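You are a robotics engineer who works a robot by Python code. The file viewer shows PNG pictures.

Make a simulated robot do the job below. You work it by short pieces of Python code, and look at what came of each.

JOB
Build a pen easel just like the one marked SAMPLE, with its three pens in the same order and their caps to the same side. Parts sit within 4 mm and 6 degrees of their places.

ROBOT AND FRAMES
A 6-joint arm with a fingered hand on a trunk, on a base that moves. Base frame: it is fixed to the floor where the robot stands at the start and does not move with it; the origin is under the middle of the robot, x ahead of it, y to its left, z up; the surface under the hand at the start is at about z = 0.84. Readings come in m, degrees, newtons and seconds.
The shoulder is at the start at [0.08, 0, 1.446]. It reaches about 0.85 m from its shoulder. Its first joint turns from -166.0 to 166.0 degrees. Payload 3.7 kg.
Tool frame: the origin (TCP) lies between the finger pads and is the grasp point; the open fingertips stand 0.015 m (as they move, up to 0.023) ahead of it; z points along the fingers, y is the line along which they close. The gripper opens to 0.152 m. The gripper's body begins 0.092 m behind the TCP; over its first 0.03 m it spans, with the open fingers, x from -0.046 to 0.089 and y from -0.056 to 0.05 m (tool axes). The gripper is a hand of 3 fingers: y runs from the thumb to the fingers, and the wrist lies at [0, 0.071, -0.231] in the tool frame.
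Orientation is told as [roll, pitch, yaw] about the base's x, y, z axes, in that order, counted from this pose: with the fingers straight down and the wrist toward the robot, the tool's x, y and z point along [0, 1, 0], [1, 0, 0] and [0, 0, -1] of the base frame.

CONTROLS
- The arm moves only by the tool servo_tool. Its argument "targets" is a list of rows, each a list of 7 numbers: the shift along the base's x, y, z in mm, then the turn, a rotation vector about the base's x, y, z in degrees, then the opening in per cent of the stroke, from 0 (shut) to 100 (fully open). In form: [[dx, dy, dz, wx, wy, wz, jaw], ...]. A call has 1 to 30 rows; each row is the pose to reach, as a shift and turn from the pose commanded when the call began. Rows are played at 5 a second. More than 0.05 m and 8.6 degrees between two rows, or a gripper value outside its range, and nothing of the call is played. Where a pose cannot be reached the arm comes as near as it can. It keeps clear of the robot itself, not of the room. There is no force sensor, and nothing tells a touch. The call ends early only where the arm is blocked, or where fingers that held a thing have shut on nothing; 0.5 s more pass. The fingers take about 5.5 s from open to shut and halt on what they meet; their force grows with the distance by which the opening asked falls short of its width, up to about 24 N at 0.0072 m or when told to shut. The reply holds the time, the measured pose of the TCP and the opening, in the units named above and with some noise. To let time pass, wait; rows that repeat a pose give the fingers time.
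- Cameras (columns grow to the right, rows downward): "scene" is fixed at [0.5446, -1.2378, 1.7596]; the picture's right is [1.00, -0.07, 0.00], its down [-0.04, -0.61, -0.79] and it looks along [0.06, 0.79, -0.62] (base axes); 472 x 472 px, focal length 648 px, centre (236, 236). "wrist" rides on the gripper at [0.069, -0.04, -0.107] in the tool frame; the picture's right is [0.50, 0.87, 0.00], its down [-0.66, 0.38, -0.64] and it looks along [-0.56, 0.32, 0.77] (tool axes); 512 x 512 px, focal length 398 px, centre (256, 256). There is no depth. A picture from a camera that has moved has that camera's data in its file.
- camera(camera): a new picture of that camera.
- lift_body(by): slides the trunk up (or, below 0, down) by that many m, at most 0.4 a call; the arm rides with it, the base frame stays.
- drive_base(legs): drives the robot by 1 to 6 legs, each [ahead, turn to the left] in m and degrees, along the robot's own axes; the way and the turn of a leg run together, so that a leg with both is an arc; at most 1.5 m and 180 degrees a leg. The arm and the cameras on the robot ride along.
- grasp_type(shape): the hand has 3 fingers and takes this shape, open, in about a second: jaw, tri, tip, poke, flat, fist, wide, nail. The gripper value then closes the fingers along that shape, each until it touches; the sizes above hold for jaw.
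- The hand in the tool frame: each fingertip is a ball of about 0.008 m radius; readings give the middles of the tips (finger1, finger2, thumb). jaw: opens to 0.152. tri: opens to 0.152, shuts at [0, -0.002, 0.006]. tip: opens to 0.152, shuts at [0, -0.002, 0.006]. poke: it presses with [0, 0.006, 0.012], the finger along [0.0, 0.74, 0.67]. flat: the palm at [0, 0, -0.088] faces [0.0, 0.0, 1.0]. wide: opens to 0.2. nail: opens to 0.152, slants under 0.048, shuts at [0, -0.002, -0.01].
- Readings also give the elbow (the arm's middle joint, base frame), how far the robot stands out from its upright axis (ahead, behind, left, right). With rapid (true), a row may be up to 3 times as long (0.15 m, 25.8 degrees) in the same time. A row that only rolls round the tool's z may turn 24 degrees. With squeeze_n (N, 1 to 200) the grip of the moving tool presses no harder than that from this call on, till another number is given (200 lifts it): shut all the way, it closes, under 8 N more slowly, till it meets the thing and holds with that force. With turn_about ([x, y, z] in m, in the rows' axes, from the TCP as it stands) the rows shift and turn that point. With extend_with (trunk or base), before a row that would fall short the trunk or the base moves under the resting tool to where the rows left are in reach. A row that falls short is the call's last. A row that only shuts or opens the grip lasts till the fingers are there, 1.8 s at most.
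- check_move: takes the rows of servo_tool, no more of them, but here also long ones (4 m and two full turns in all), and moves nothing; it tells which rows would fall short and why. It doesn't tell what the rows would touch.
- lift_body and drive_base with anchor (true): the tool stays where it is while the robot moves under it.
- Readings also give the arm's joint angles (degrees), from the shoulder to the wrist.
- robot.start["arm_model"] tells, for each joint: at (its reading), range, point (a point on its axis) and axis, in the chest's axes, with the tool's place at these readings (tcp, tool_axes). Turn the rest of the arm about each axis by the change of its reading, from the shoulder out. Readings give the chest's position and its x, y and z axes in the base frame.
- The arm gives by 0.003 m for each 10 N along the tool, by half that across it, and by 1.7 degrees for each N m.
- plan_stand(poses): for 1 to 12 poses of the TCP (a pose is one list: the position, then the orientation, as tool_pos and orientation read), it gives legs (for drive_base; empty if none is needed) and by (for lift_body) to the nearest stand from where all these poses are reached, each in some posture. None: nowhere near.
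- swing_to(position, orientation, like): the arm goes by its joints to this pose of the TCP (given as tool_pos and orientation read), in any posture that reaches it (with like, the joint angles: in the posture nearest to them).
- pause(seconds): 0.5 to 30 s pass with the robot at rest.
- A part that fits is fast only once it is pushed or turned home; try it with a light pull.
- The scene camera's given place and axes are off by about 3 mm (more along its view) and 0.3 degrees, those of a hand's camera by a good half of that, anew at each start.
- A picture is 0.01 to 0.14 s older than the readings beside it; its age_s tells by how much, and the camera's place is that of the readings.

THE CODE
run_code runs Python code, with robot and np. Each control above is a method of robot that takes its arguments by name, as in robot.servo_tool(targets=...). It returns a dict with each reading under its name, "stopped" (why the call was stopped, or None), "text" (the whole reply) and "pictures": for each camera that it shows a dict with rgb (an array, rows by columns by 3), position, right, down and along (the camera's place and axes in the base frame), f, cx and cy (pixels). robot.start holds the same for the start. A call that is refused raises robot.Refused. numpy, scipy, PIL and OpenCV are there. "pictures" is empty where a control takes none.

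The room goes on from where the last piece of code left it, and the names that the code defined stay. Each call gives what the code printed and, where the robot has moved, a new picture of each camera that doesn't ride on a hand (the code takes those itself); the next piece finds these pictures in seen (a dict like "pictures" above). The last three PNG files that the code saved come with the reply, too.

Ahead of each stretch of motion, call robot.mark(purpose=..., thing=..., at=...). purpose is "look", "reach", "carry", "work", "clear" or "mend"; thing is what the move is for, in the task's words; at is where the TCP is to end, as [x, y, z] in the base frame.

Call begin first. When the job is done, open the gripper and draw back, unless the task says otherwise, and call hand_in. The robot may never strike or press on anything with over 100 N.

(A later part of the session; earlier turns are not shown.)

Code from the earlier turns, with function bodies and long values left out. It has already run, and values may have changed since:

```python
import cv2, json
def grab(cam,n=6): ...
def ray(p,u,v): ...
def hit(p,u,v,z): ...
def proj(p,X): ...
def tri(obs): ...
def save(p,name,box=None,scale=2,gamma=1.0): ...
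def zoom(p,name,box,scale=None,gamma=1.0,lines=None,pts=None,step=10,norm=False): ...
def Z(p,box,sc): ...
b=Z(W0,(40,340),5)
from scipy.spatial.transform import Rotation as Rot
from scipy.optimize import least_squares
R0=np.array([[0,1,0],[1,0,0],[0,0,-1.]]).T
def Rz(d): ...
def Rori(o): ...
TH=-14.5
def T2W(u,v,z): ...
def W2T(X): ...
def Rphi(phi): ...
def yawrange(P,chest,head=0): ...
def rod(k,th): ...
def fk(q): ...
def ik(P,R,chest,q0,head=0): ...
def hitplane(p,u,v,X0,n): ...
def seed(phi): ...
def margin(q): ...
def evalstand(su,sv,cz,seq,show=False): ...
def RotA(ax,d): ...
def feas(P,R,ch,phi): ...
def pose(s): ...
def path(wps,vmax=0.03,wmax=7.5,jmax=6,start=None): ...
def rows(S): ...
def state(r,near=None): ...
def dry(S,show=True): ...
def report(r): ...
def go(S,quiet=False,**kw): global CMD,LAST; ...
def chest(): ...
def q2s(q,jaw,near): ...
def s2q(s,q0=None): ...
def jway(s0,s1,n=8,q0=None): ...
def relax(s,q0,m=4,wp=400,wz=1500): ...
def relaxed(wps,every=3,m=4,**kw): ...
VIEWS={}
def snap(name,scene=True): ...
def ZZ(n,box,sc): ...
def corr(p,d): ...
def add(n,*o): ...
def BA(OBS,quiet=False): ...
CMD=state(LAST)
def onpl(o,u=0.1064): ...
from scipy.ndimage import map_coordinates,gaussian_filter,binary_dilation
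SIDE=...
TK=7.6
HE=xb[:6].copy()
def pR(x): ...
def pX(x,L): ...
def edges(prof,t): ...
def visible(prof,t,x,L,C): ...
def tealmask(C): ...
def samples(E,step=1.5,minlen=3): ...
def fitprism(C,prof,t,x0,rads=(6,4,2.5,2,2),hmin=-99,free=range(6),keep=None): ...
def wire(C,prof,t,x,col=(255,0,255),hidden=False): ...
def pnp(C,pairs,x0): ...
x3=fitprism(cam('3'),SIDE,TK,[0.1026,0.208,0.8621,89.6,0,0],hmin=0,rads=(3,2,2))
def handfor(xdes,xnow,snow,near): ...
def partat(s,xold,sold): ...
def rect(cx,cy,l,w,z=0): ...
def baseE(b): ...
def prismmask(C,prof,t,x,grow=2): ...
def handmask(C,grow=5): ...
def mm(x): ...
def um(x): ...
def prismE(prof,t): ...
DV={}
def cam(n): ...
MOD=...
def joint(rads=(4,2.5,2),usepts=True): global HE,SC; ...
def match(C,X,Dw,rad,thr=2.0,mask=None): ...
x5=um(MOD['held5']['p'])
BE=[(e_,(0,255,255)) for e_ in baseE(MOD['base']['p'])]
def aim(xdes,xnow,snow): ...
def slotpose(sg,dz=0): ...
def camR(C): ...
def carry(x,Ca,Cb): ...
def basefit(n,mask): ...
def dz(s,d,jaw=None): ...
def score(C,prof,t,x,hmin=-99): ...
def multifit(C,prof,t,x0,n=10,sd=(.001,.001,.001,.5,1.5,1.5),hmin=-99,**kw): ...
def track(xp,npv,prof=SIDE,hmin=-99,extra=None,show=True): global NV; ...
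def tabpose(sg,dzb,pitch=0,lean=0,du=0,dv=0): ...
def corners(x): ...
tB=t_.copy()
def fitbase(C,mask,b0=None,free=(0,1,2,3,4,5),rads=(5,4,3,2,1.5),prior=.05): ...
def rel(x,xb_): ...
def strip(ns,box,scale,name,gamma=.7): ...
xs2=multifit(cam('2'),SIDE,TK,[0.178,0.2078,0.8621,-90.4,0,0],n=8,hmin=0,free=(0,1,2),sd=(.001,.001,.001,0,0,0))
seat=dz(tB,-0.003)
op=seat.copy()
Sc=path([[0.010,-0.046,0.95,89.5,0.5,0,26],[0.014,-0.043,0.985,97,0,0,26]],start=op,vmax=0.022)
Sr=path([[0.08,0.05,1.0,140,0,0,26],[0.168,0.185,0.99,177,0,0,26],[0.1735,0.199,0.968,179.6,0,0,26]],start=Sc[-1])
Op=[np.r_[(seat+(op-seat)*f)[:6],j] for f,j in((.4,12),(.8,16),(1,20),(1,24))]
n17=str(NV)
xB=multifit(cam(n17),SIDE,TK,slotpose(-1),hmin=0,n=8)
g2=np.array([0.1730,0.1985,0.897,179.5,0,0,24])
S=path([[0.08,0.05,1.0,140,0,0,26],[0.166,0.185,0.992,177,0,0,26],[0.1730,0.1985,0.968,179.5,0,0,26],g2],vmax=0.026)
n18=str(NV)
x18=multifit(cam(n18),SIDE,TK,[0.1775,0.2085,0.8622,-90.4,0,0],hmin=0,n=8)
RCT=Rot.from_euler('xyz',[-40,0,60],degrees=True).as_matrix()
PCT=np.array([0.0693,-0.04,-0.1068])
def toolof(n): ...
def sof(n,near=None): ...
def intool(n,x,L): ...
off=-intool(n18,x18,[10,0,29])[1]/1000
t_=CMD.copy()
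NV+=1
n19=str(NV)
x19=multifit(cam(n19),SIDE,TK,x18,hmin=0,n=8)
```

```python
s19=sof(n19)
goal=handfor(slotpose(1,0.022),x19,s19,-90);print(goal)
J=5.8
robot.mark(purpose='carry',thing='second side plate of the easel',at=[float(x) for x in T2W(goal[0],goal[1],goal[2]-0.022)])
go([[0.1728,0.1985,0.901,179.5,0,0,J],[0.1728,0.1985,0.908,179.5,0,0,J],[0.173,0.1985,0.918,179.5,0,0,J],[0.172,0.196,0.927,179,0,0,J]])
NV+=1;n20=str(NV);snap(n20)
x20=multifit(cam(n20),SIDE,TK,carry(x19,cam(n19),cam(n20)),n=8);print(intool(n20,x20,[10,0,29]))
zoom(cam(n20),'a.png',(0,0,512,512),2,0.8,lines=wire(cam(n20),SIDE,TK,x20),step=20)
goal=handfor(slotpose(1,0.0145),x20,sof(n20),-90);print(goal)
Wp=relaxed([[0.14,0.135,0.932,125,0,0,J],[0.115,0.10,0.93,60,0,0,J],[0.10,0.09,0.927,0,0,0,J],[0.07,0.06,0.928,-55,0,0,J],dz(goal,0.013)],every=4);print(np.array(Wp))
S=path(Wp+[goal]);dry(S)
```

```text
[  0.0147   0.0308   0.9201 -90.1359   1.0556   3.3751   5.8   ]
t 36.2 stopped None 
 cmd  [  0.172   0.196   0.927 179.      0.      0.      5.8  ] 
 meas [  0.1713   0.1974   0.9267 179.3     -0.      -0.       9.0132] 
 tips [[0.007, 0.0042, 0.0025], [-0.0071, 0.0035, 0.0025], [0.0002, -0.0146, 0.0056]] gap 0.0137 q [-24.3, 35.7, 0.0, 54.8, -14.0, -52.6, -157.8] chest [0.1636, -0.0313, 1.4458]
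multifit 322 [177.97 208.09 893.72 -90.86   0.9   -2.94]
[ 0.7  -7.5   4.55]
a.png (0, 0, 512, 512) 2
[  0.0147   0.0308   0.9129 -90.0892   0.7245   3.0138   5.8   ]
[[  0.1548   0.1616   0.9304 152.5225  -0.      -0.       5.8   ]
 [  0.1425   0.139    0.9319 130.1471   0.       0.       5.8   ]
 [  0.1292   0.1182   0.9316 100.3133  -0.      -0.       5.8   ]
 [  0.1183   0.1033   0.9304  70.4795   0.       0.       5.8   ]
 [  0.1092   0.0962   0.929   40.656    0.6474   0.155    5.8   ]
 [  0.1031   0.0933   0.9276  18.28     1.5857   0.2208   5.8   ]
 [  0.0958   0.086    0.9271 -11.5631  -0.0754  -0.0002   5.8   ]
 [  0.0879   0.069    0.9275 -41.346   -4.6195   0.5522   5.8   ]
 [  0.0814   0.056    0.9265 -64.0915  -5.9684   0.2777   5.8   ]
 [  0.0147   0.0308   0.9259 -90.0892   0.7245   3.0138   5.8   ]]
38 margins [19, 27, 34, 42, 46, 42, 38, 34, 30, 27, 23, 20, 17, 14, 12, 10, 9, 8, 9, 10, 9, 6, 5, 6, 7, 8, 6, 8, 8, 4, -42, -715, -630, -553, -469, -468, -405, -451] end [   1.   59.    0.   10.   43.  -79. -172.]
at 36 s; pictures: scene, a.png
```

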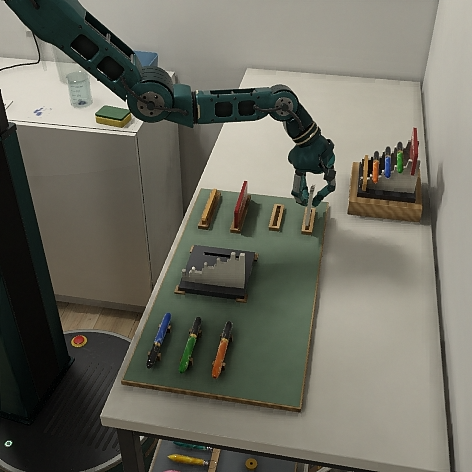

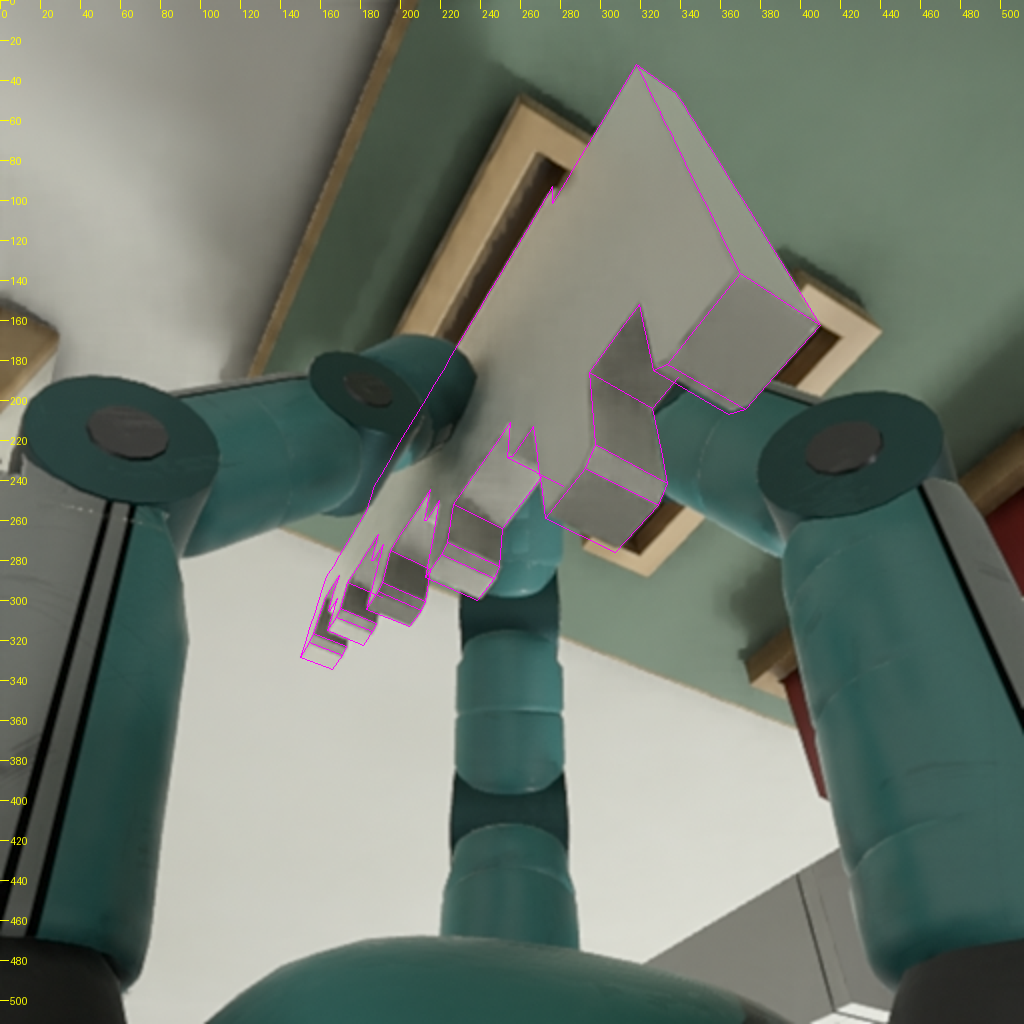

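```python
Wp=[[0.1425,0.139,0.931,130,0,0,J],[0.118,0.103,0.929,70,0,0,J],[0.103,0.093,0.926,18,0.5,0,J],[0.096,0.086,0.925,-12,0,0,J],[0.092,0.069,0.925,-42,-2.5,0.5,J],[0.085,0.052,0.925,-70,-2,1.5,J],[0.05,0.036,0.924,-87,0,2.8,J],np.r_[goal[0]+0.008,goal[1],0.921,goal[3:]],goal]
S=path(Wp,wmax=8.0,vmax=0.02);dry(S)
def chk(S):
    k_=int(np.ceil(len(S)/30));print(robot.check_move(targets=rows(S[::-1][::k_][::-1]))['text'].split('\n')[0])
chk(S)
s20=sof(n20)
for s in S[::3]:
    x=partat(s,x20,s20);print(np.round(s[3]),[np.round(W2T(pX(x,L)),3).tolist() for L in([-64,0,0],[65,0,0],[-40,0,-10],[40,0,-10])])
```

```text
37 margins [19, 28, 36, 43, 45, 41, 36, 32, 28, 25, 21, 18, 15, 12, 11, 10, 10, -2, -4, -6, -6, -5, -3, -2, 5, 4, 4, 4, 3, 3, 4, 5, 7, 8, 8, 7, 8] end [   8.   17.    0.   83.   44. -107.   85.]
would fall short: row 11, 12 (row 11: the arm is stretched; short by 0.004 m and 16.0 degrees; another posture of the arm reaches the last pose; with extend_with the robot looks for a place from which the rows are in reach)
175.0 [[0.182, 0.263, 0.895], [0.17, 0.134, 0.893], [0.179, 0.239, 0.885], [0.172, 0.159, 0.884]]
151.0 [[0.195, 0.221, 0.898], [0.132, 0.108, 0.896], [0.183, 0.201, 0.887], [0.144, 0.131, 0.886]]
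127.0 [[0.203, 0.177, 0.898], [0.101, 0.099, 0.897], [0.184, 0.163, 0.888], [0.121, 0.114, 0.887]]
104.0 [[0.204, 0.131, 0.898], [0.078, 0.101, 0.896], [0.18, 0.126, 0.888], [0.103, 0.107, 0.887]]
80.0 [[0.193, 0.088, 0.897], [0.066, 0.11, 0.895], [0.17, 0.093, 0.887], [0.091, 0.106, 0.886]]
57.0 [[0.172, 0.054, 0.896], [0.064, 0.125, 0.894], [0.152, 0.068, 0.885], [0.086, 0.112, 0.884]]
33.0 [[0.142, 0.031, 0.894], [0.072, 0.139, 0.892], [0.13, 0.051, 0.884], [0.086, 0.118, 0.883]]
9.0 [[0.107, 0.018, 0.893], [0.086, 0.145, 0.891], [0.104, 0.041, 0.883], [0.091, 0.12, 0.882]]
-14.0 [[0.072, 0.015, 0.892], [0.103, 0.14, 0.891], [0.078, 0.038, 0.882], [0.098, 0.116, 0.881]]
-38.0 [[0.042, 0.017, 0.894], [0.12, 0.119, 0.89], [0.056, 0.036, 0.883], [0.105, 0.099, 0.881]]
-61.0 [[0.02, 0.028, 0.895], [0.133, 0.09, 0.89], [0.04, 0.04, 0.884], [0.11, 0.078, 0.881]]
-84.0 [[-0.014, 0.039, 0.892], [0.114, 0.052, 0.89], [0.01, 0.042, 0.882], [0.089, 0.05, 0.881]]
-90.0 [[-0.058, 0.039, 0.88], [0.071, 0.038, 0.88], [-0.034, 0.039, 0.87], [0.046, 0.038, 0.87]]
at 36 s; pictures: scene
```

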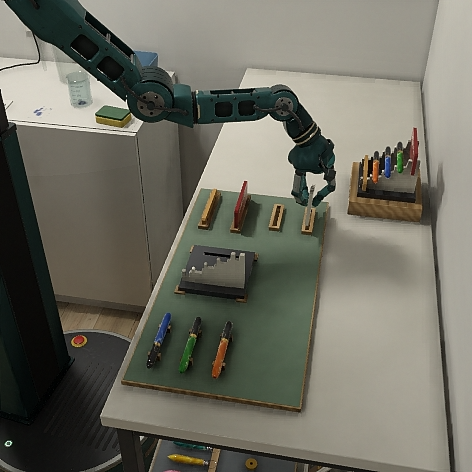

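```python
Wp=[[0.1425,0.139,0.931,130,0,0,J],[0.118,0.103,0.930,70,0,0,J],[0.108,0.096,0.929,40,1.2,0,J],[0.102,0.092,0.928,15,1.8,0,J],[0.096,0.085,0.927,-12,0.3,0,J],[0.092,0.069,0.926,-42,-3.2,0.5,J],[0.088,0.052,0.925,-70,-2.5,1.5,J],[0.052,0.036,0.924,-87,0,2.8,J],np.r_[goal[0]+0.008,goal[1],0.921,goal[3:]],goal]
S=path(Wp,wmax=8.0,vmax=0.02);m=dry(S)
k_=2;tx=robot.check_move(targets=rows(S[::-1][::k_][::-1]))['text'];print(tx)
if m>=2 and 'every row' in tx:
    go(S)
    NV+=1;n21=str(NV);snap(n21)
    x21=multifit(cam(n21),SIDE,TK,carry(x20,cam(n20),cam(n21)),n=6);print(intool(n21,x21,[10,0,29]))
    zoom(cam(n21),'a.png',(0,0,512,512),2,0.7,lines=BE+wire(cam(n21),SIDE,TK,x21)+wire(cam(n21),SIDE,TK,slotpose(-1),(255,255,0)),step=20)
    zoom(cam(n21),'b.png',(190,20,350,190),6,0.55)
    zoom(cam('S'+n21),'c.png',(165,205,270,305),10,.7,lines=BE)
```

```text
37 margins [19, 28, 36, 43, 45, 40, 36, 32, 28, 24, 21, 17, 15, 12, 10, 8, 7, 5, 5, 4, 3, 2, 2, 2, 2, 4, 6, 5, 3, 4, 5, 6, 7, 8, 8, 7, 8] end [   8.   17.    0.   83.   44. -107.   85.]
every row is in reach
fingertips at the last pose, as now bent (base frame): [[0.608, -0.187, 0.91], [0.594, -0.184, 0.911], [0.606, -0.167, 0.908]]
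t 44.5 stopped None 
 cmd  [  0.0147   0.0308   0.9129 -90.0892   0.7245   3.0138   5.8   ] 
 meas [  0.0146   0.0318   0.9122 -89.7004   0.3838   3.102    8.9474] 
 tips [[0.007, 0.0042, 0.0025], [-0.0071, 0.0035, 0.0025], [0.0002, -0.0146, 0.0056]] gap 0.0136 q [8.2, 16.8, 0.0, 82.9, 43.6, -107.6, 84.8] chest [0.1637, -0.0313, 1.4459]
multifit 322 [  2.81  38.75 880.68   0.24   0.92  -0.09]
[ 0.77 -7.56  4.44]
a.png (0, 0, 512, 512) 2
b.png (190, 20, 350, 190) 6
c.png (165, 205, 270, 305) 10
at 44 s; pictures: scene, a.png, b.png, c.png
```

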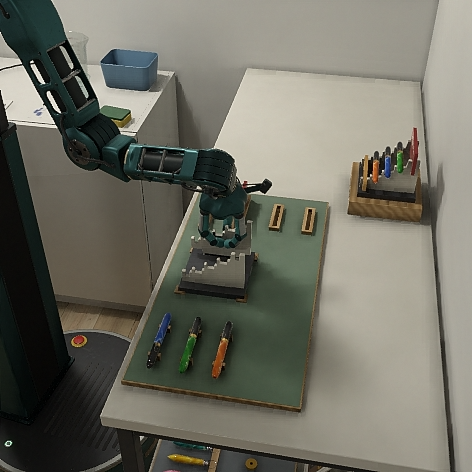

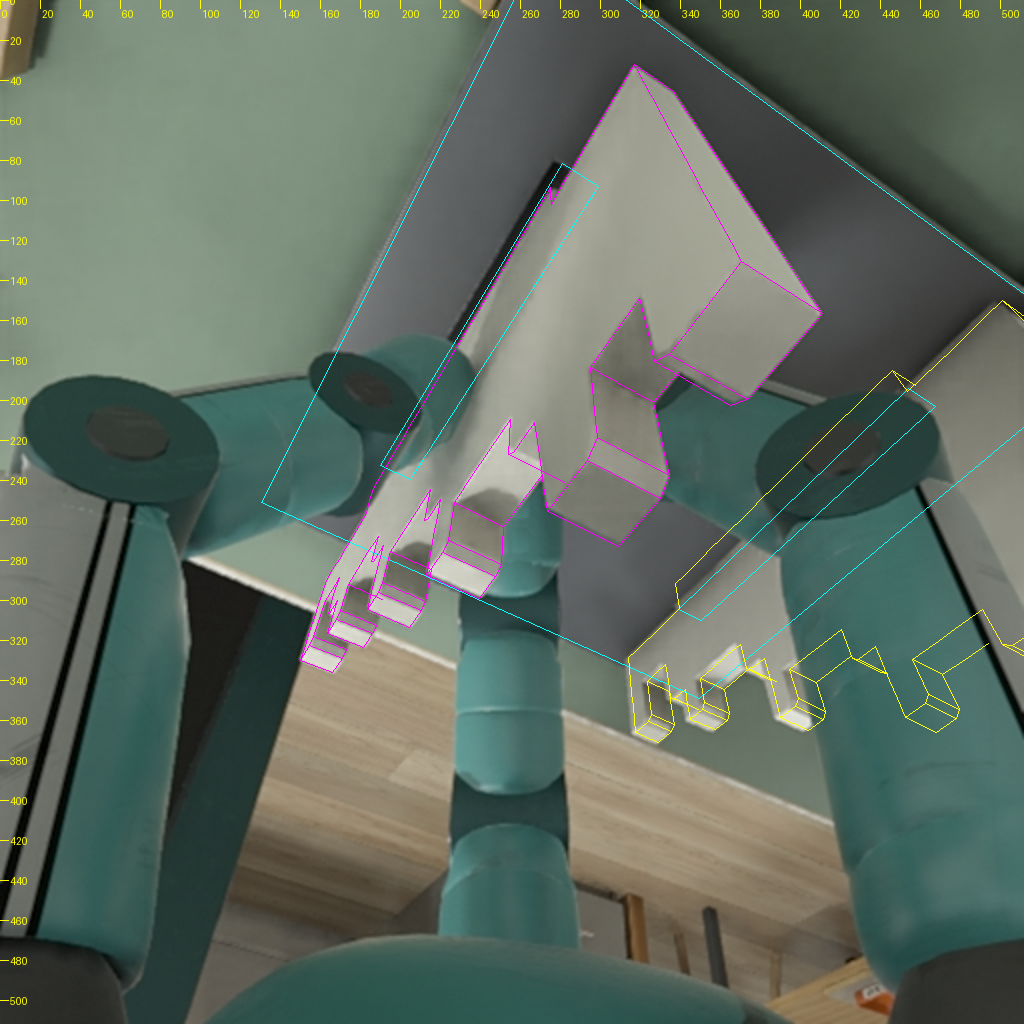

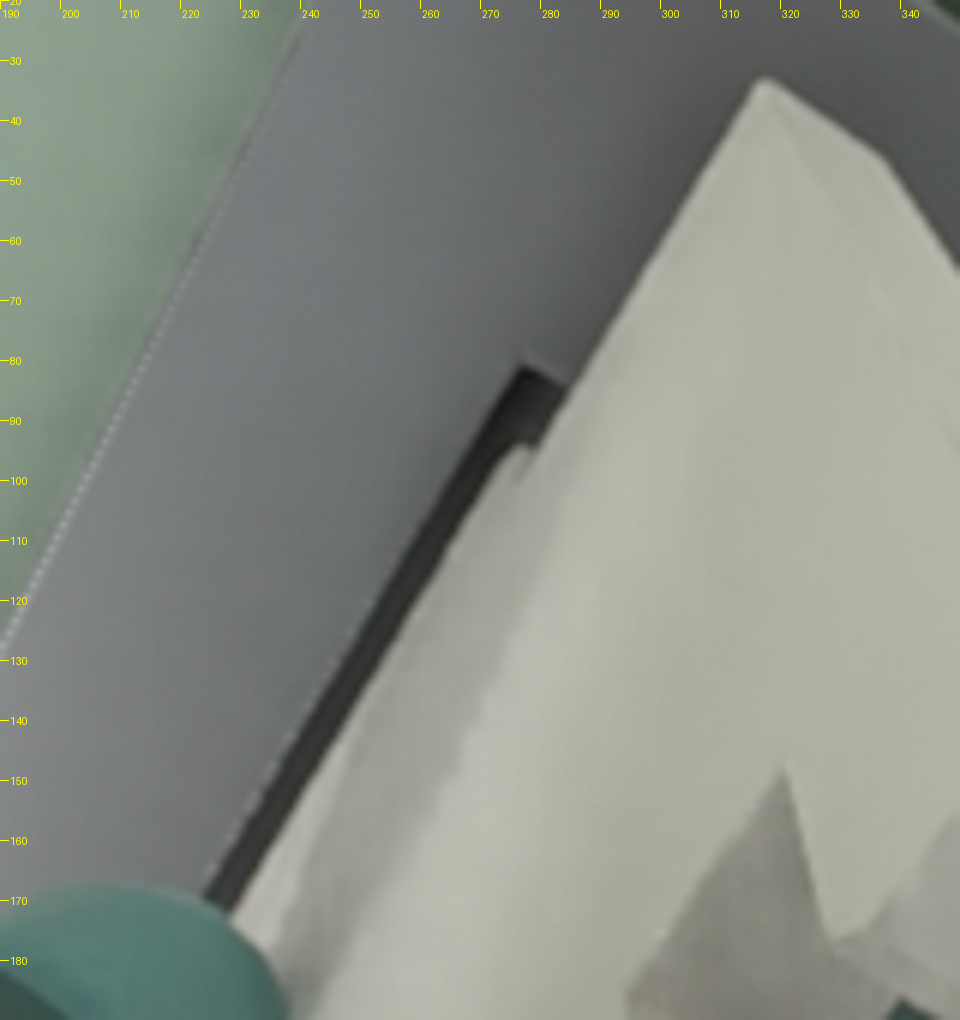

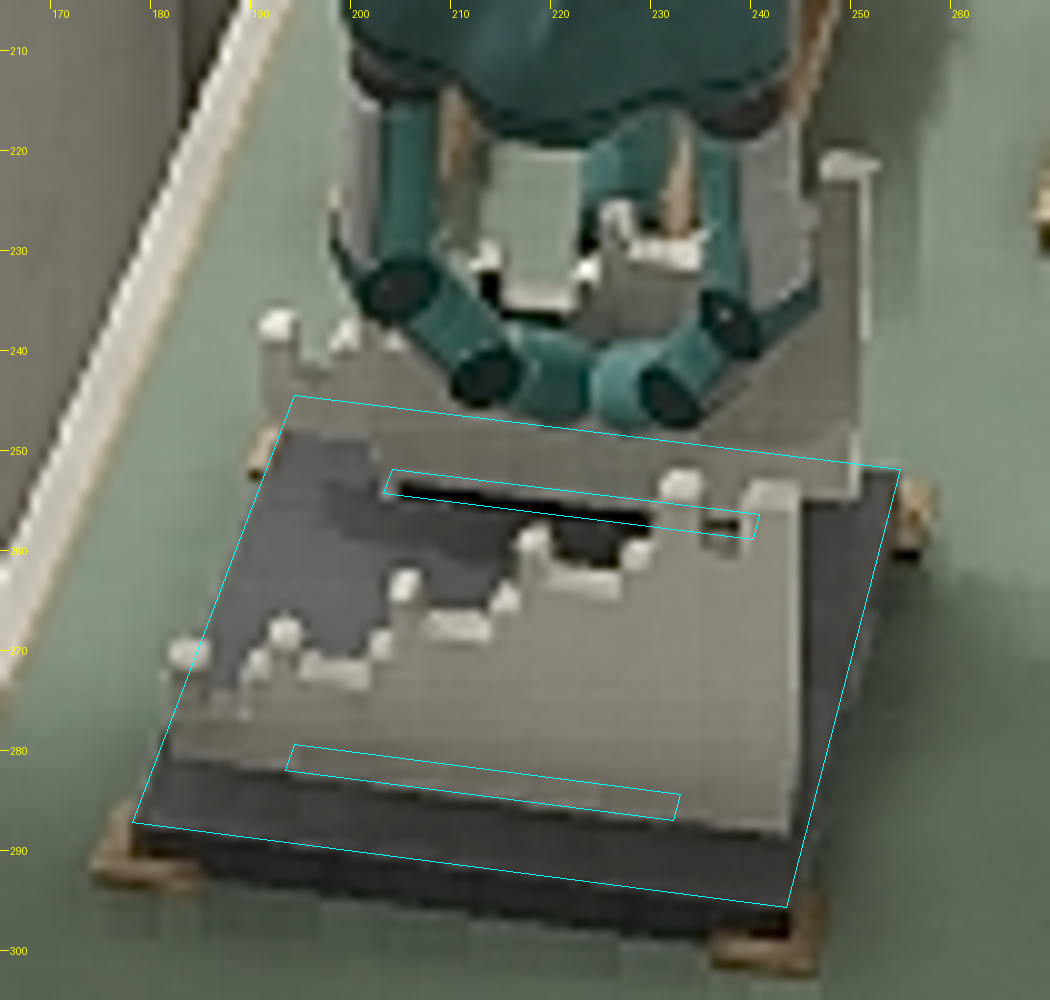

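```python
class PSD(dict):
    def get(self,k_,d=None): return dict.get(self,k_,[.6,.6,.6,.1,.1,.1])
PS=PSD({'2':[1.2,1.2,1.2,.12,.12,.12]})
def openmask(C):
    M=np.zeros((512,512),np.uint8)
    for P in([(0,512),(0,170),(108,165),(160,145),(205,165),(208,200),(140,250),(60,275),(68,512)],[(512,512),(512,175),(420,150),(390,136),(320,145),(298,185),(330,220),(430,265),(440,512)],[(222,512),(228,252),(284,252),(290,512)],[(90,512),(150,468),(350,468),(420,512)]):
        cv2.fillPoly(M,[np.array(P,np.int32)],1)
    return binary_dilation(M>0,iterations=3)
MOD['base']['views'][n17]=openmask(cam(n17))|prismmask(cam(n17),SIDE,TK,xB,4)
m21=handmask(VIEWS[n21],3)|prismmask(cam(n21),SIDE,TK,x21,1);m21[190:300,380:490]=True
MOD['base']['views'][n21]=m21|prismmask(cam(n21),SIDE,TK,xB,5)
MOD['B']=dict(p=mm(xB),E=prismE(SIDE,TK),prism=(SIDE,TK),hmin=0,views={n17:openmask(cam(n17)),n21:m21,'S'+n18:None})
MOD['held21']=dict(p=mm(x21),E=prismE(SIDE,TK),prism=(SIDE,TK),views={n21:None})
joint((4,3,2,1.5))
BE=[(e_,(0,255,255)) for e_ in baseE(MOD['base']['p'])];xB=um(MOD['B']['p']);x21=um(MOD['held21']['p'])
zoom(cam(n21),'a.png',(120,0,512,400),2.7,0.7,lines=BE+wire(cam(n21),SIDE,TK,x21)+wire(cam(n21),SIDE,TK,xB,(255,255,0)),step=20)
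corners(x21);print([np.round(W2T(e_[0])*1000,2) for e_ in baseE(MOD['base']['p'])[4:8]])
```

```text
base 0 295 0.11
   base S 359 0.12
   base 5 141 0.15
   base 17 143 0.23
   base 21 84 0.3
   held5 5 304 0.48
   held5 S5 362 0.3
   B 17 211 0.43
   B 21 106 0.38
   B S18 328 0.28
   held21 21 274 0.34
HE [ 0.3646  0.5384  1.1834 -0.0679 -0.0178 -0.123 ] [0.4909 1.2314 1.5497 0.072  0.099  0.1204] 
SC [ 2.4689  1.143  -3.3466 -0.2066  0.1403 -0.0209]
{'0': [0.18, 0.45, 0.37, -0.01, -0.03, 0.13], '17': [1.27, -0.56, -0.45, -0.0, -0.16, 0.2], '2': [-0.46, 0.03, -0.12, 0.0, 0.13, -0.05], '21': [0.03, -0.67, 0.67, 0.03, -0.04, -0.19], '3': [-0.24, 0.39, 0.22, 0.02, 0.05, -0.06], '5': [-0.46, 0.24, -0.99, -0.07, 0.04, -0.03]}
base [  5.65  -6.42 865.76  -0.25 135.11 140.28  80.89   7.94  90.16   0.17] [0.52 0.43 1.95 0.14 0.15 0.16 0.24 0.12 0.14 0.12]
held5 [  4.15 -52.32 897.37  -0.03  -0.58  -1.44] [0.55 0.45 1.93 0.15 0.12 0.11]
B [  5.02 -50.29 864.52   0.1    0.03   0.17] [0.56 0.46 1.93 0.17 0.13 0.21]
held21 [  2.82  38.52 879.66   0.28   1.07   0.13] [0.49 0.42 1.94 0.15 0.11 0.13]
a.png (120, 0, 512, 400) 2.7
[[-37.34, 34.54, 870.4], [42.64, 34.93, 868.91], [-37.38, 42.14, 870.42], [42.61, 42.53, 868.92]]
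[array([-34.62,  34.86, 865.76]), array([ 46.27,  34.51, 865.76]), array([ 46.31,  42.45, 865.76]), array([-34.59,  42.8 , 865.76])]
at 44 s; pictures: a.png
```

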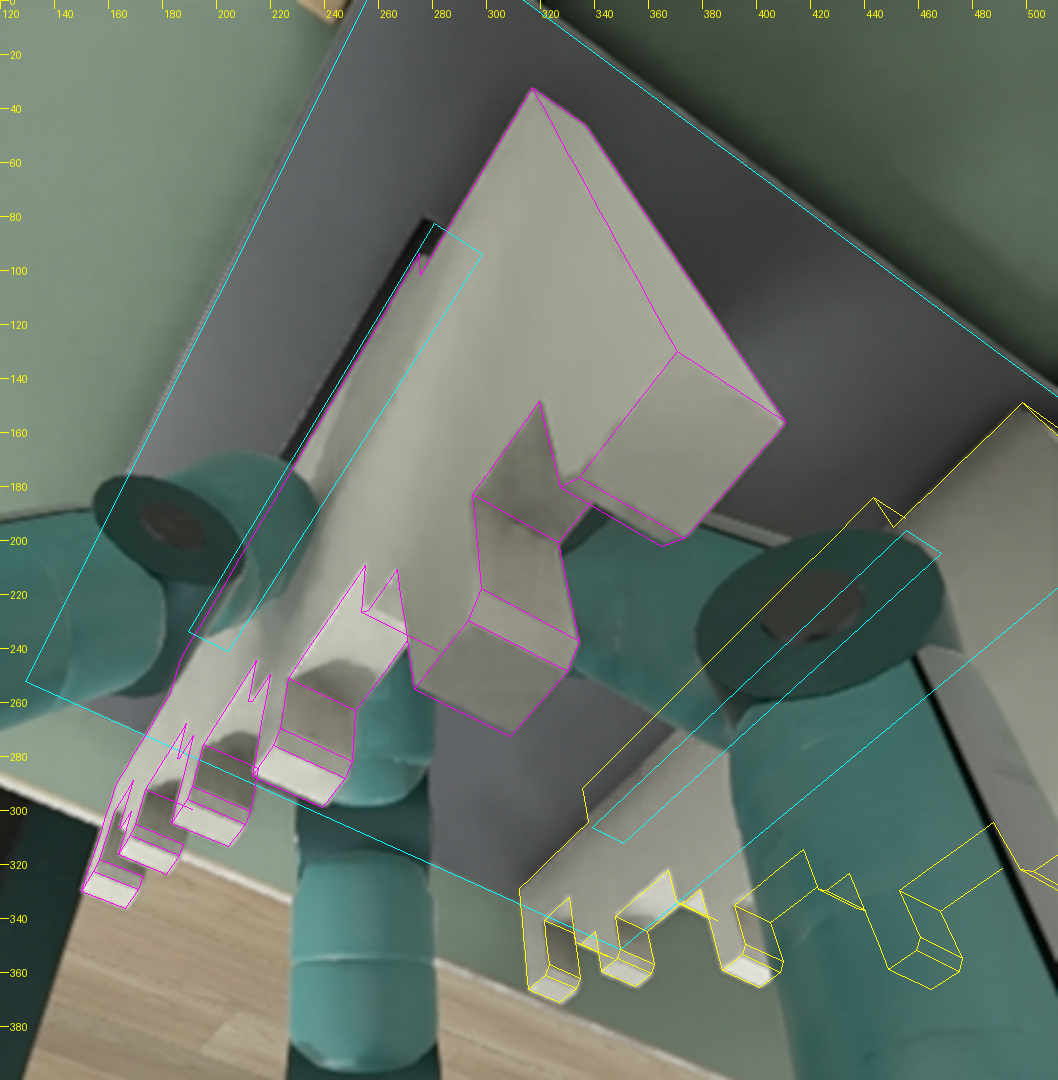

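```python
for n in('S','S1','S5','S12','S16','S'+n17,'S'+n18,'S'+n20):
    C=cam(n);mk=prismmask(C,SIDE,TK,xB,2);mk[:262,197:247]=True
    print(n,end=' ');fitbase(C,mk,free=(0,1,3),rads=(1.5,1.2,1))
b=MOD['base']['p']
xb21=fitbase(cam(n21),MOD['base']['views'][n21],np.r_[b[0]/1000+.0003,b[1]/1000+.0014,b[2]/1000,b[3],0,0],free=(0,1,2,3),rads=(2.5,2,1.5))
xb17=fitbase(cam(n17),MOD['base']['views'][n17],free=(0,1,2,3),rads=(2.5,2,1.5))
print(rel(xB,xb21),rel(xB,xb17),rel(x21,xb21))
def bE(x): b=MOD['base']['p'].copy();b[:3]=x[:3]*1000;b[3]=x[3];return [(e_,(0,255,255)) for e_ in baseE(b)]
zoom(cam(n21),'a.png',(120,0,512,400),2.7,0.7,lines=bE(xb21),step=20)
zoom(cam(n17),'b.png',(120,0,512,280),3,0.7,lines=bE(xb17)+wire(cam(n17),SIDE,TK,xB),step=20)
```

```text
S base [  5.68  -6.34 865.76  -0.52   0.     0.  ] 184 0.11
Traceback (most recent call last):
  File "code47", line 3, in <module>
    C=cam(n);mk=prismmask(C,SIDE,TK,xB,2);mk[:262,197:247]=True
  File "code27", line 21, in cam
    def cam(n): return corr(VIEWS[n],SC if n.startswith('S') else HE+DV.get(n,0))
                            ~~~~~^^^
KeyError: 'S1'
at 44 s; pictures: none, as the robot has not moved
```

```python
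for n in('S','S2','S5','S12','S16','S'+n17,'S'+n18,'S'+n20):
    C=cam(n);mk=prismmask(C,SIDE,TK,xB,2);mk[:262,197:247]=True
    print(n,end=' ');fitbase(C,mk,free=(0,1,3),rads=(1.5,1.2,1))
b=MOD['base']['p']
xb21=fitbase(cam(n21),MOD['base']['views'][n21],np.r_[b[0]/1000+.0003,b[1]/1000+.0014,b[2]/1000,b[3],0,0],free=(0,1,2,3),rads=(2.5,2,1.5))
xb17=fitbase(cam(n17),MOD['base']['views'][n17],free=(0,1,2,3),rads=(2.5,2,1.5))
print(rel(xB,xb21),rel(xB,xb17),rel(x21,xb21))
def bE(x): b=MOD['base']['p'].copy();b[:3]=x[:3]*1000;b[3]=x[3];return [(e_,(0,255,255)) for e_ in baseE(b)]
zoom(cam(n21),'a.png',(120,0,512,400),2.7,0.7,lines=bE(xb21),step=20)
zoom(cam(n17),'b.png',(120,0,512,280),3,0.7,lines=bE(xb17)+wire(cam(n17),SIDE,TK,xB),step=20)
```

```text
S base [  5.68  -6.34 865.76  -0.52   0.     0.  ] 184 0.11
S2 base [  5.63  -6.34 865.76  -0.44   0.     0.  ] 185 0.11
S5 base [  5.67  -6.39 865.76  -0.41   0.     0.  ] 184 0.11
S12 base [  5.85  -7.49 865.76  -0.18   0.     0.  ] 187 0.1
S16 base [  5.82  -7.45 865.76  -0.17   0.     0.  ] 187 0.09
S17 base [  5.89  -7.29 865.76  -0.14   0.     0.  ] 187 0.11
S18 base [  6.08  -7.15 865.76  -0.26   0.     0.  ] 185 0.14
S20 base [  6.07  -7.16 865.76  -0.28   0.     0.  ] 186 0.12
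base [  5.97  -5.41 865.24   0.4    0.     0.  ] 111 0.62
base [  5.54  -6.42 865.8   -0.28   0.     0.  ] 179 0.13
[ -1.27 -44.87  -0.72  -0.3    0.03   0.17] [ -0.31 -43.87  -1.27   0.38   0.03   0.17] [-2.84 43.95 14.42 -0.13  1.07  0.13]
a.png (120, 0, 512, 400) 2.7
b.png (120, 0, 512, 280) 3
at 44 s; pictures: a.png, b.png
```

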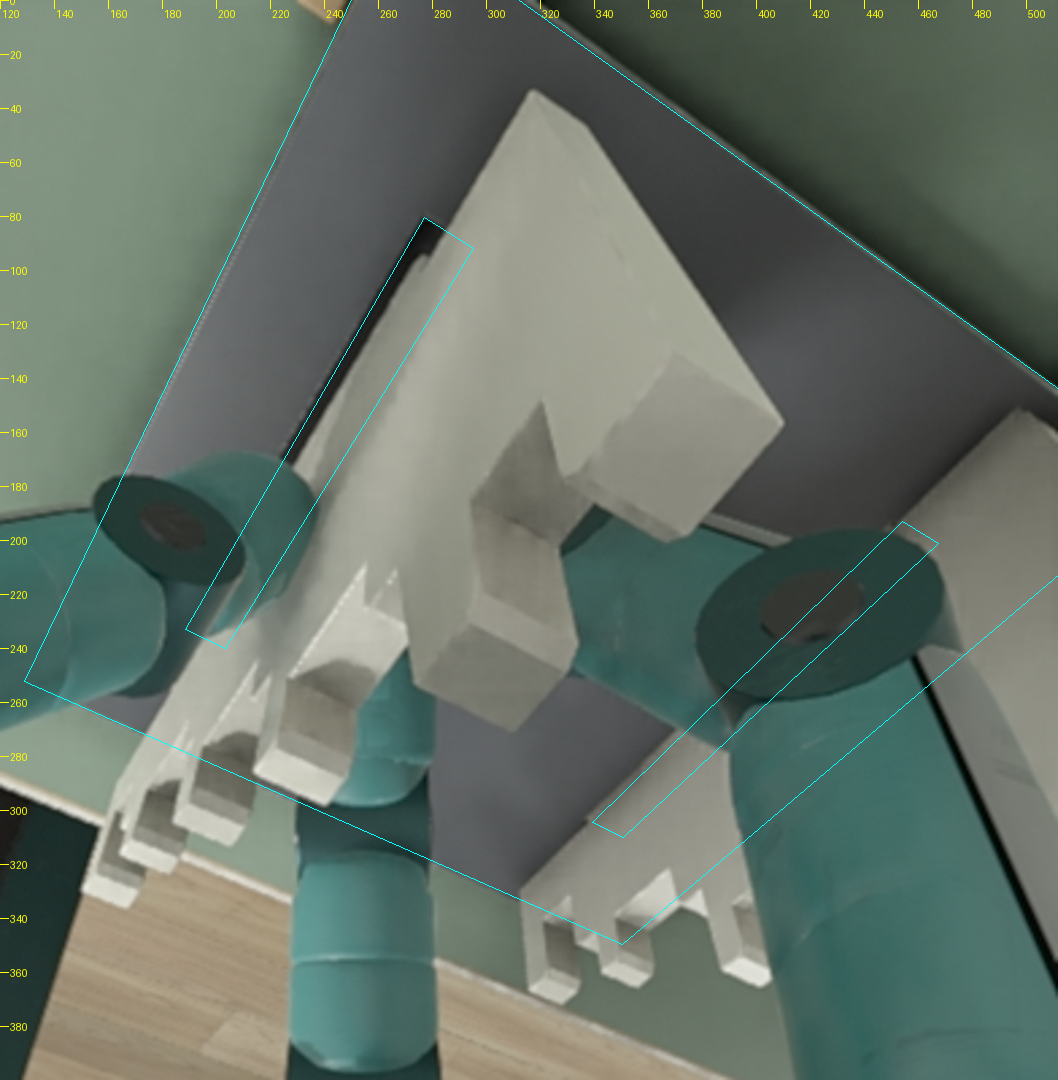

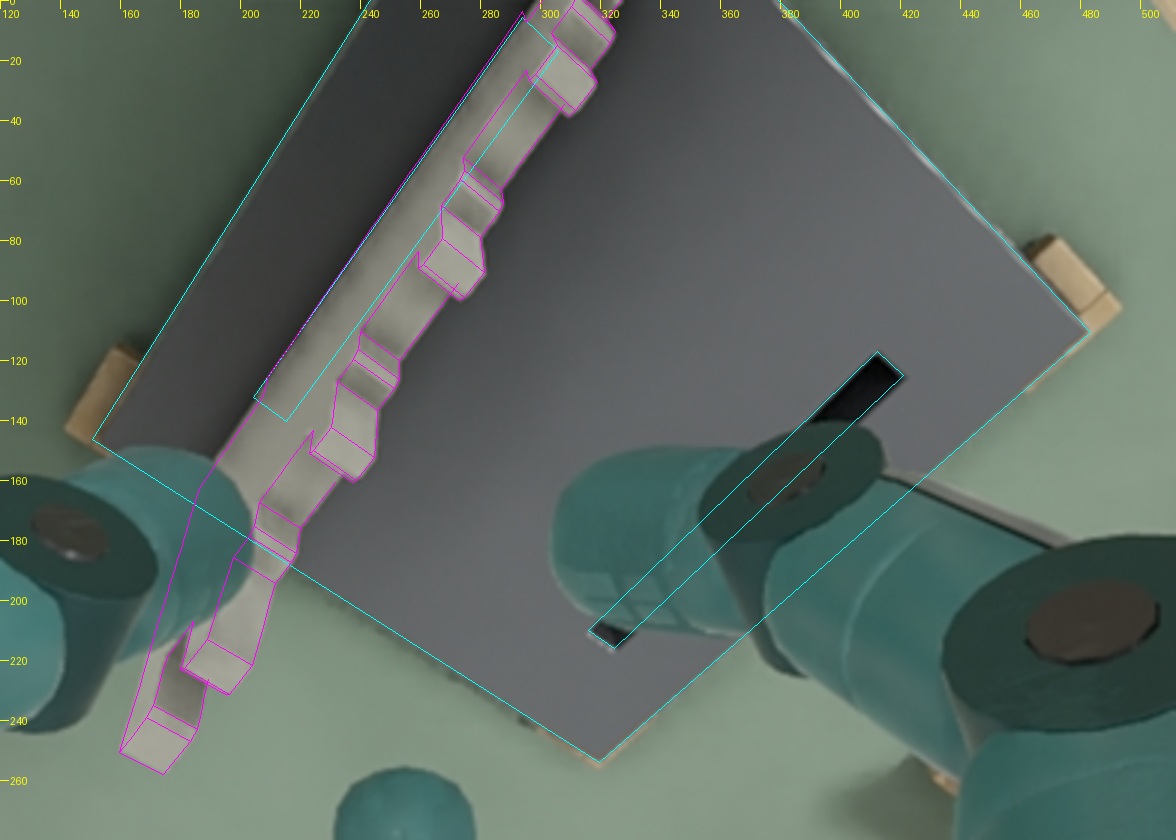

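```python
def prof1(C,Ps):
    q=proj(C,Ps);return map_coordinates(C['rgb'].mean(2),[q[...,1]-.5,q[...,0]-.5],order=3,mode='nearest')
def slotA(n,zb=0.8652):
    C=cam(n);vs=np.arange(0.048,0.038,-0.00005);out=[]
    for u in np.arange(0.006,0.043,0.003):
        pr=np.mean([prof1(C,np.array([T2W(u+du,v,zb) for v in vs])) for du in(-.001,0,.001)],0);gr=np.gradient(gaussian_filter(pr,2))
        i=np.argmin(gr);j=i+np.argmax(gr[i:]);out.append((u,vs[i],vs[j],pr[i:j+1].min()))
    out=np.array(out);pf=np.polyfit(out[:,0]-0.0055,out[:,1],1)
    us=np.arange(0.051,0.040,-0.00005);ve=np.polyval(pf,0.04)-0.0012
    pr=prof1(C,np.array([T2W(u,ve,zb) for u in us]));ue=us[np.argmin(np.gradient(gaussian_filter(pr,2)))]
    print('slot edge v',round(pf[1]*1000,2),'yaw',round(np.degrees(pf[0]),2),'rear end u',round(ue*1000,2),'dark width',np.round((out[:,1]-out[:,2])*1000,2))
    return pf[1],np.degrees(pf[0]),ue
ve,ya,ue=slotA(n21);slotA(n21,0.8645)
def goalA(ve,ya,ue,dzb,pitch=0,lean=0,zb=0.8650):
    x=np.array([0,0,0,ya,pitch,lean],float);x[:3]=np.array([ue-0.0406,ve-0.0002-TK/2000,zb+dzb])-W2T(pX(x,[0,0,-10]));return x
s21=sof(n21);t_=aim(goalA(ve,ya,ue,0.001),x21,s21);print(t_-CMD)
```

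```text
slot edge v 44.37 yaw -0.12 rear end u 46.2 dark width [2.65 2.55 2.5  2.5  2.5  2.45 2.4  2.45 2.4  2.4  2.3  2.3  3.95]
slot edge v 44.27 yaw -0.12 rear end u 46.05 dark width [2.65 2.5  2.5  2.5  2.5  2.45 2.4  2.45 2.4  2.4  2.3  2.3  3.95]
[ 0.0021  0.0019 -0.0035 -0.3391  1.0897 -0.1285  0.    ]
at 44 s; pictures: none, as the robot has not moved
```

```python
t_[1]-=0.0004
go([(CMD+t_)/2,t_])
def held(xp,npv,prof=SIDE,hmin=-99,n_=4):
    global NV
    NV+=1;n=str(NV);snap(n);x=multifit(cam(n),prof,TK,carry(xp,cam(npv),cam(n)),n=n_,hmin=hmin);return x,n
def align(n,items,mask,rads=(6,4,3,2,1.5)):
    # correct this view's pose so that parts that stand still line up
    d=np.zeros(6)
    for rad in rads:
        C=corr(VIEWS[n],HE+d);A_=[]
        for prof,x,hmin in items:
            L,D,_=samples(edges(prof,TK));v=visible(prof,TK,x,L,C)&(L[:,2]>=hmin);X=pX(x,L[v]);m,nn,ok,w_=match(C,X,D[v]@pR(x).T,rad,mask=mask);A_.append((X[ok],m[ok],nn[ok],w_[ok]))
        X,m,nn,w_=[np.concatenate(z) for z in zip(*A_)]
        r=least_squares(lambda d:np.r_[((proj(corr(VIEWS[n],HE+d),X)-m)*nn).sum(1)*w_/.7,d/[.6,.6,.6,.1,.1,.1]],d,loss='soft_l1');d=r.x
    DV[n]=d;print('view corr',np.round(d,2),len(X),np.round(np.median(np.abs(r.fun))*.7,2))
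x22,n22=held(x21,n21);Cb=cam(n22);align(n22,[(SIDE,xB,0)],m21);x22=carry(x22,Cb,cam(n22));print(np.round(mm(x22),2));corners(x22)
ve,ya,ue=slotA(n22,0.865)
zoom(cam(n22),'b.png',(190,20,350,190),6,0.55)
```

```text
t 45.4 stopped None 
 cmd  [  0.0169   0.0323   0.9094 -90.4282   1.8142   2.8853   5.8   ] 
 meas [  0.0163   0.0314   0.9092 -90.1998   1.5098   2.7948   8.9474] 
 tips [[0.007, 0.0042, 0.0025], [-0.0071, 0.0035, 0.0025], [0.0002, -0.0146, 0.0056]] gap 0.0136 q [7.9, 16.2, 0.0, 83.2, 43.3, -106.1, 84.3] chest [0.1636, -0.0313, 1.4459]
multifit 321 [  7.09  38.66 878.57  -0.24  -0.06  -0.31]
view corr [-1.19 -0.93  1.43  0.16 -0.08 -0.05] 199 0.26
[  6.58  40.08 876.71  -0.25  -0.15  -0.16]
[[-33.41, 36.42, 866.61], [46.59, 36.08, 866.83], [-33.37, 44.02, 866.59], [46.62, 43.68, 866.8]]
slot edge v 43.73 yaw 1.55 rear end u 46.6 dark width [2.   0.9  0.85 0.85 0.85 0.85 0.85 0.85 0.85 0.85 0.85 0.9  0.85]
b.png (190, 20, 350, 190) 6
at 45 s; pictures: scene, b.png
```

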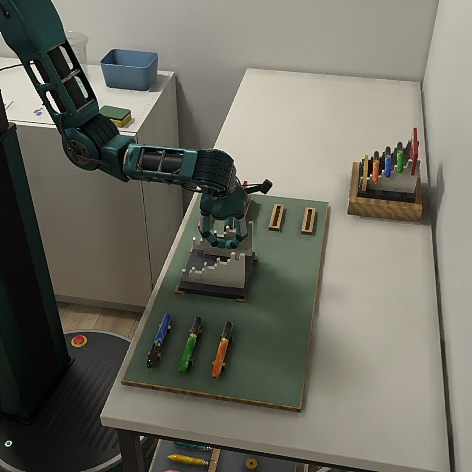

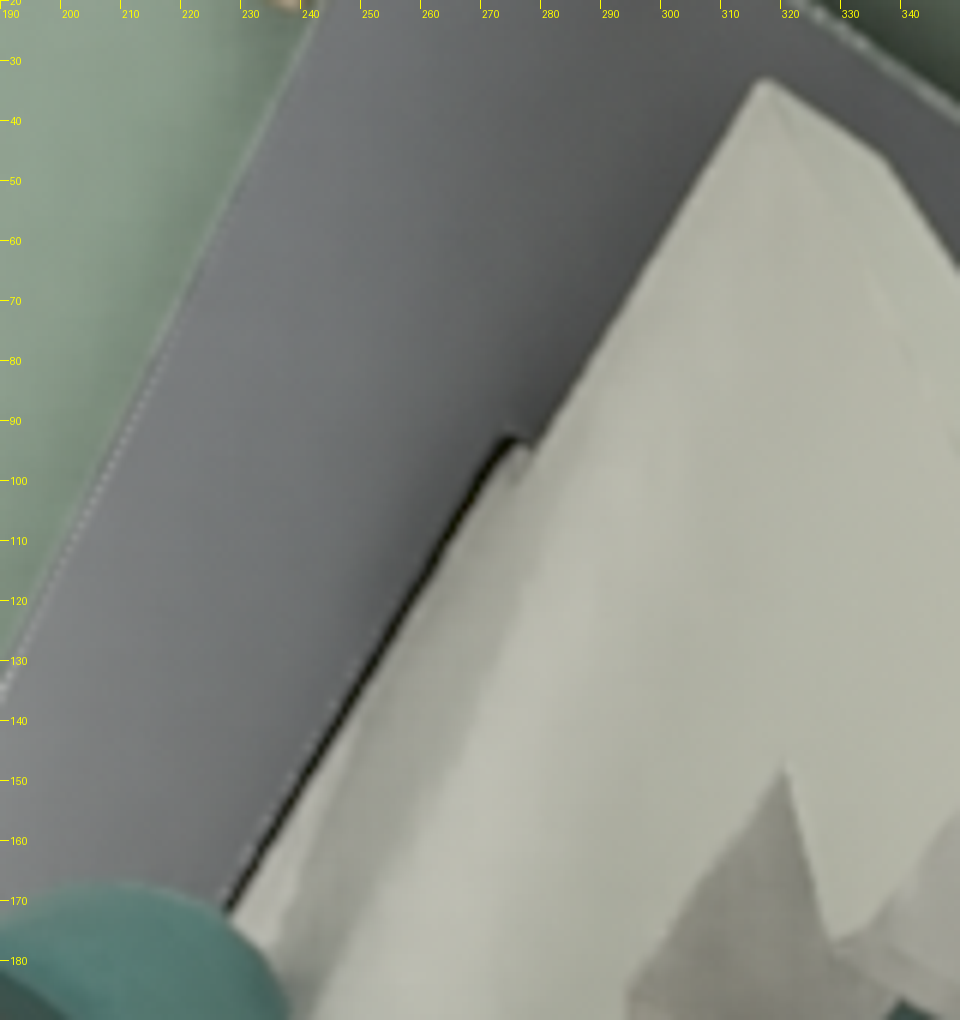

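```python
t_=CMD.copy();t_[0]-=0.0005;t_[1]+=0.0001
robot.mark(purpose='work',thing='second side plate into the slot of the base',at=[float(x) for x in T2W(t_[0],t_[1],t_[2]-0.012)])
go([dz(t_,-0.001),dz(t_,-0.0025),dz(t_,-0.0045)])
x23,n23=held(x22,n22,hmin=0);Cb=cam(n23);align(n23,[(SIDE,xB,0)],m21);x23=carry(x23,Cb,cam(n23));print(np.round(mm(x23),2));corners(x23)
zoom(cam(n23),'b.png',(190,20,350,190),6,0.55)
if x23[2]<0.8732:
    tA=dz(CMD,xB[2]-x23[2])
    go([dz(tA,0.005),dz(tA,0.002),dz(tA,-0.001),dz(tA,-0.004)])
    x24,n24=held(x23,n23,hmin=0);Cb=cam(n24);align(n24,[(SIDE,xB,0)],m21);x24=carry(x24,Cb,cam(n24));print(np.round(mm(x24),2),np.round(mm(xB),2))
    zoom(cam(n24),'a.png',(120,0,512,400),2.7,0.7,lines=wire(cam(n24),SIDE,TK,x24)+wire(cam(n24),SIDE,TK,xB,(255,255,0)),step=20)
```

```text
t 46.4 stopped None 
 cmd  [  0.0164   0.0324   0.9049 -90.4282   1.8142   2.8853   5.8   ] 
 meas [  0.0174   0.0317   0.9059 -90.1998   1.5098   2.7948   8.9474] 
 tips [[0.0062, 0.0051, 0.003], [-0.0071, 0.0035, 0.0025], [0.0002, -0.0146, 0.0056]] gap 0.0136 q [7.9, 16.2, 0.0, 82.4, 43.2, -105.4, 83.7] chest [0.1625, -0.031, 1.4472]
multifit 299 [  6.4   39.64 872.76  -0.22  -0.74   0.01]
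view corr [-0.13  0.07 -0.08  0.06 -0.01 -0.09] 192 0.25
[  6.4   39.88 872.8   -0.16  -0.76   0.09]
[[-33.47, 36.2, 862.27], [46.52, 35.98, 863.33], [-33.45, 43.8, 862.28], [46.54, 43.58, 863.34]]
b.png (190, 20, 350, 190) 6
t 47.6 stopped None 
 cmd  [  0.0164   0.0324   0.8926 -90.4282   1.8142   2.8853   5.8   ] 
 meas [  0.0168   0.0322   0.8967 -90.1998   1.8101   2.8937   9.2763] 
 tips [[0.0062, 0.0031, 0.0021], [-0.0064, 0.0046, 0.0017], [-0.0003, -0.016, 0.0066]] gap 0.0141 q [7.9, 16.3, 0.0, 80.1, 42.9, -103.8, 82.0] chest [0.1614, -0.0312, 1.4457]
multifit 303 [  6.14  39.85 864.69  -0.33   0.11   0.29]
view corr [-0.16  0.18  0.28  0.05 -0.04 -0.11] 181 0.25
[  5.8   40.03 864.54  -0.27   0.12   0.4 ] [  5.02 -50.29 864.52   0.1    0.03   0.17]
a.png (120, 0, 512, 400) 2.7
at 48 s; pictures: scene, b.png, a.png
```

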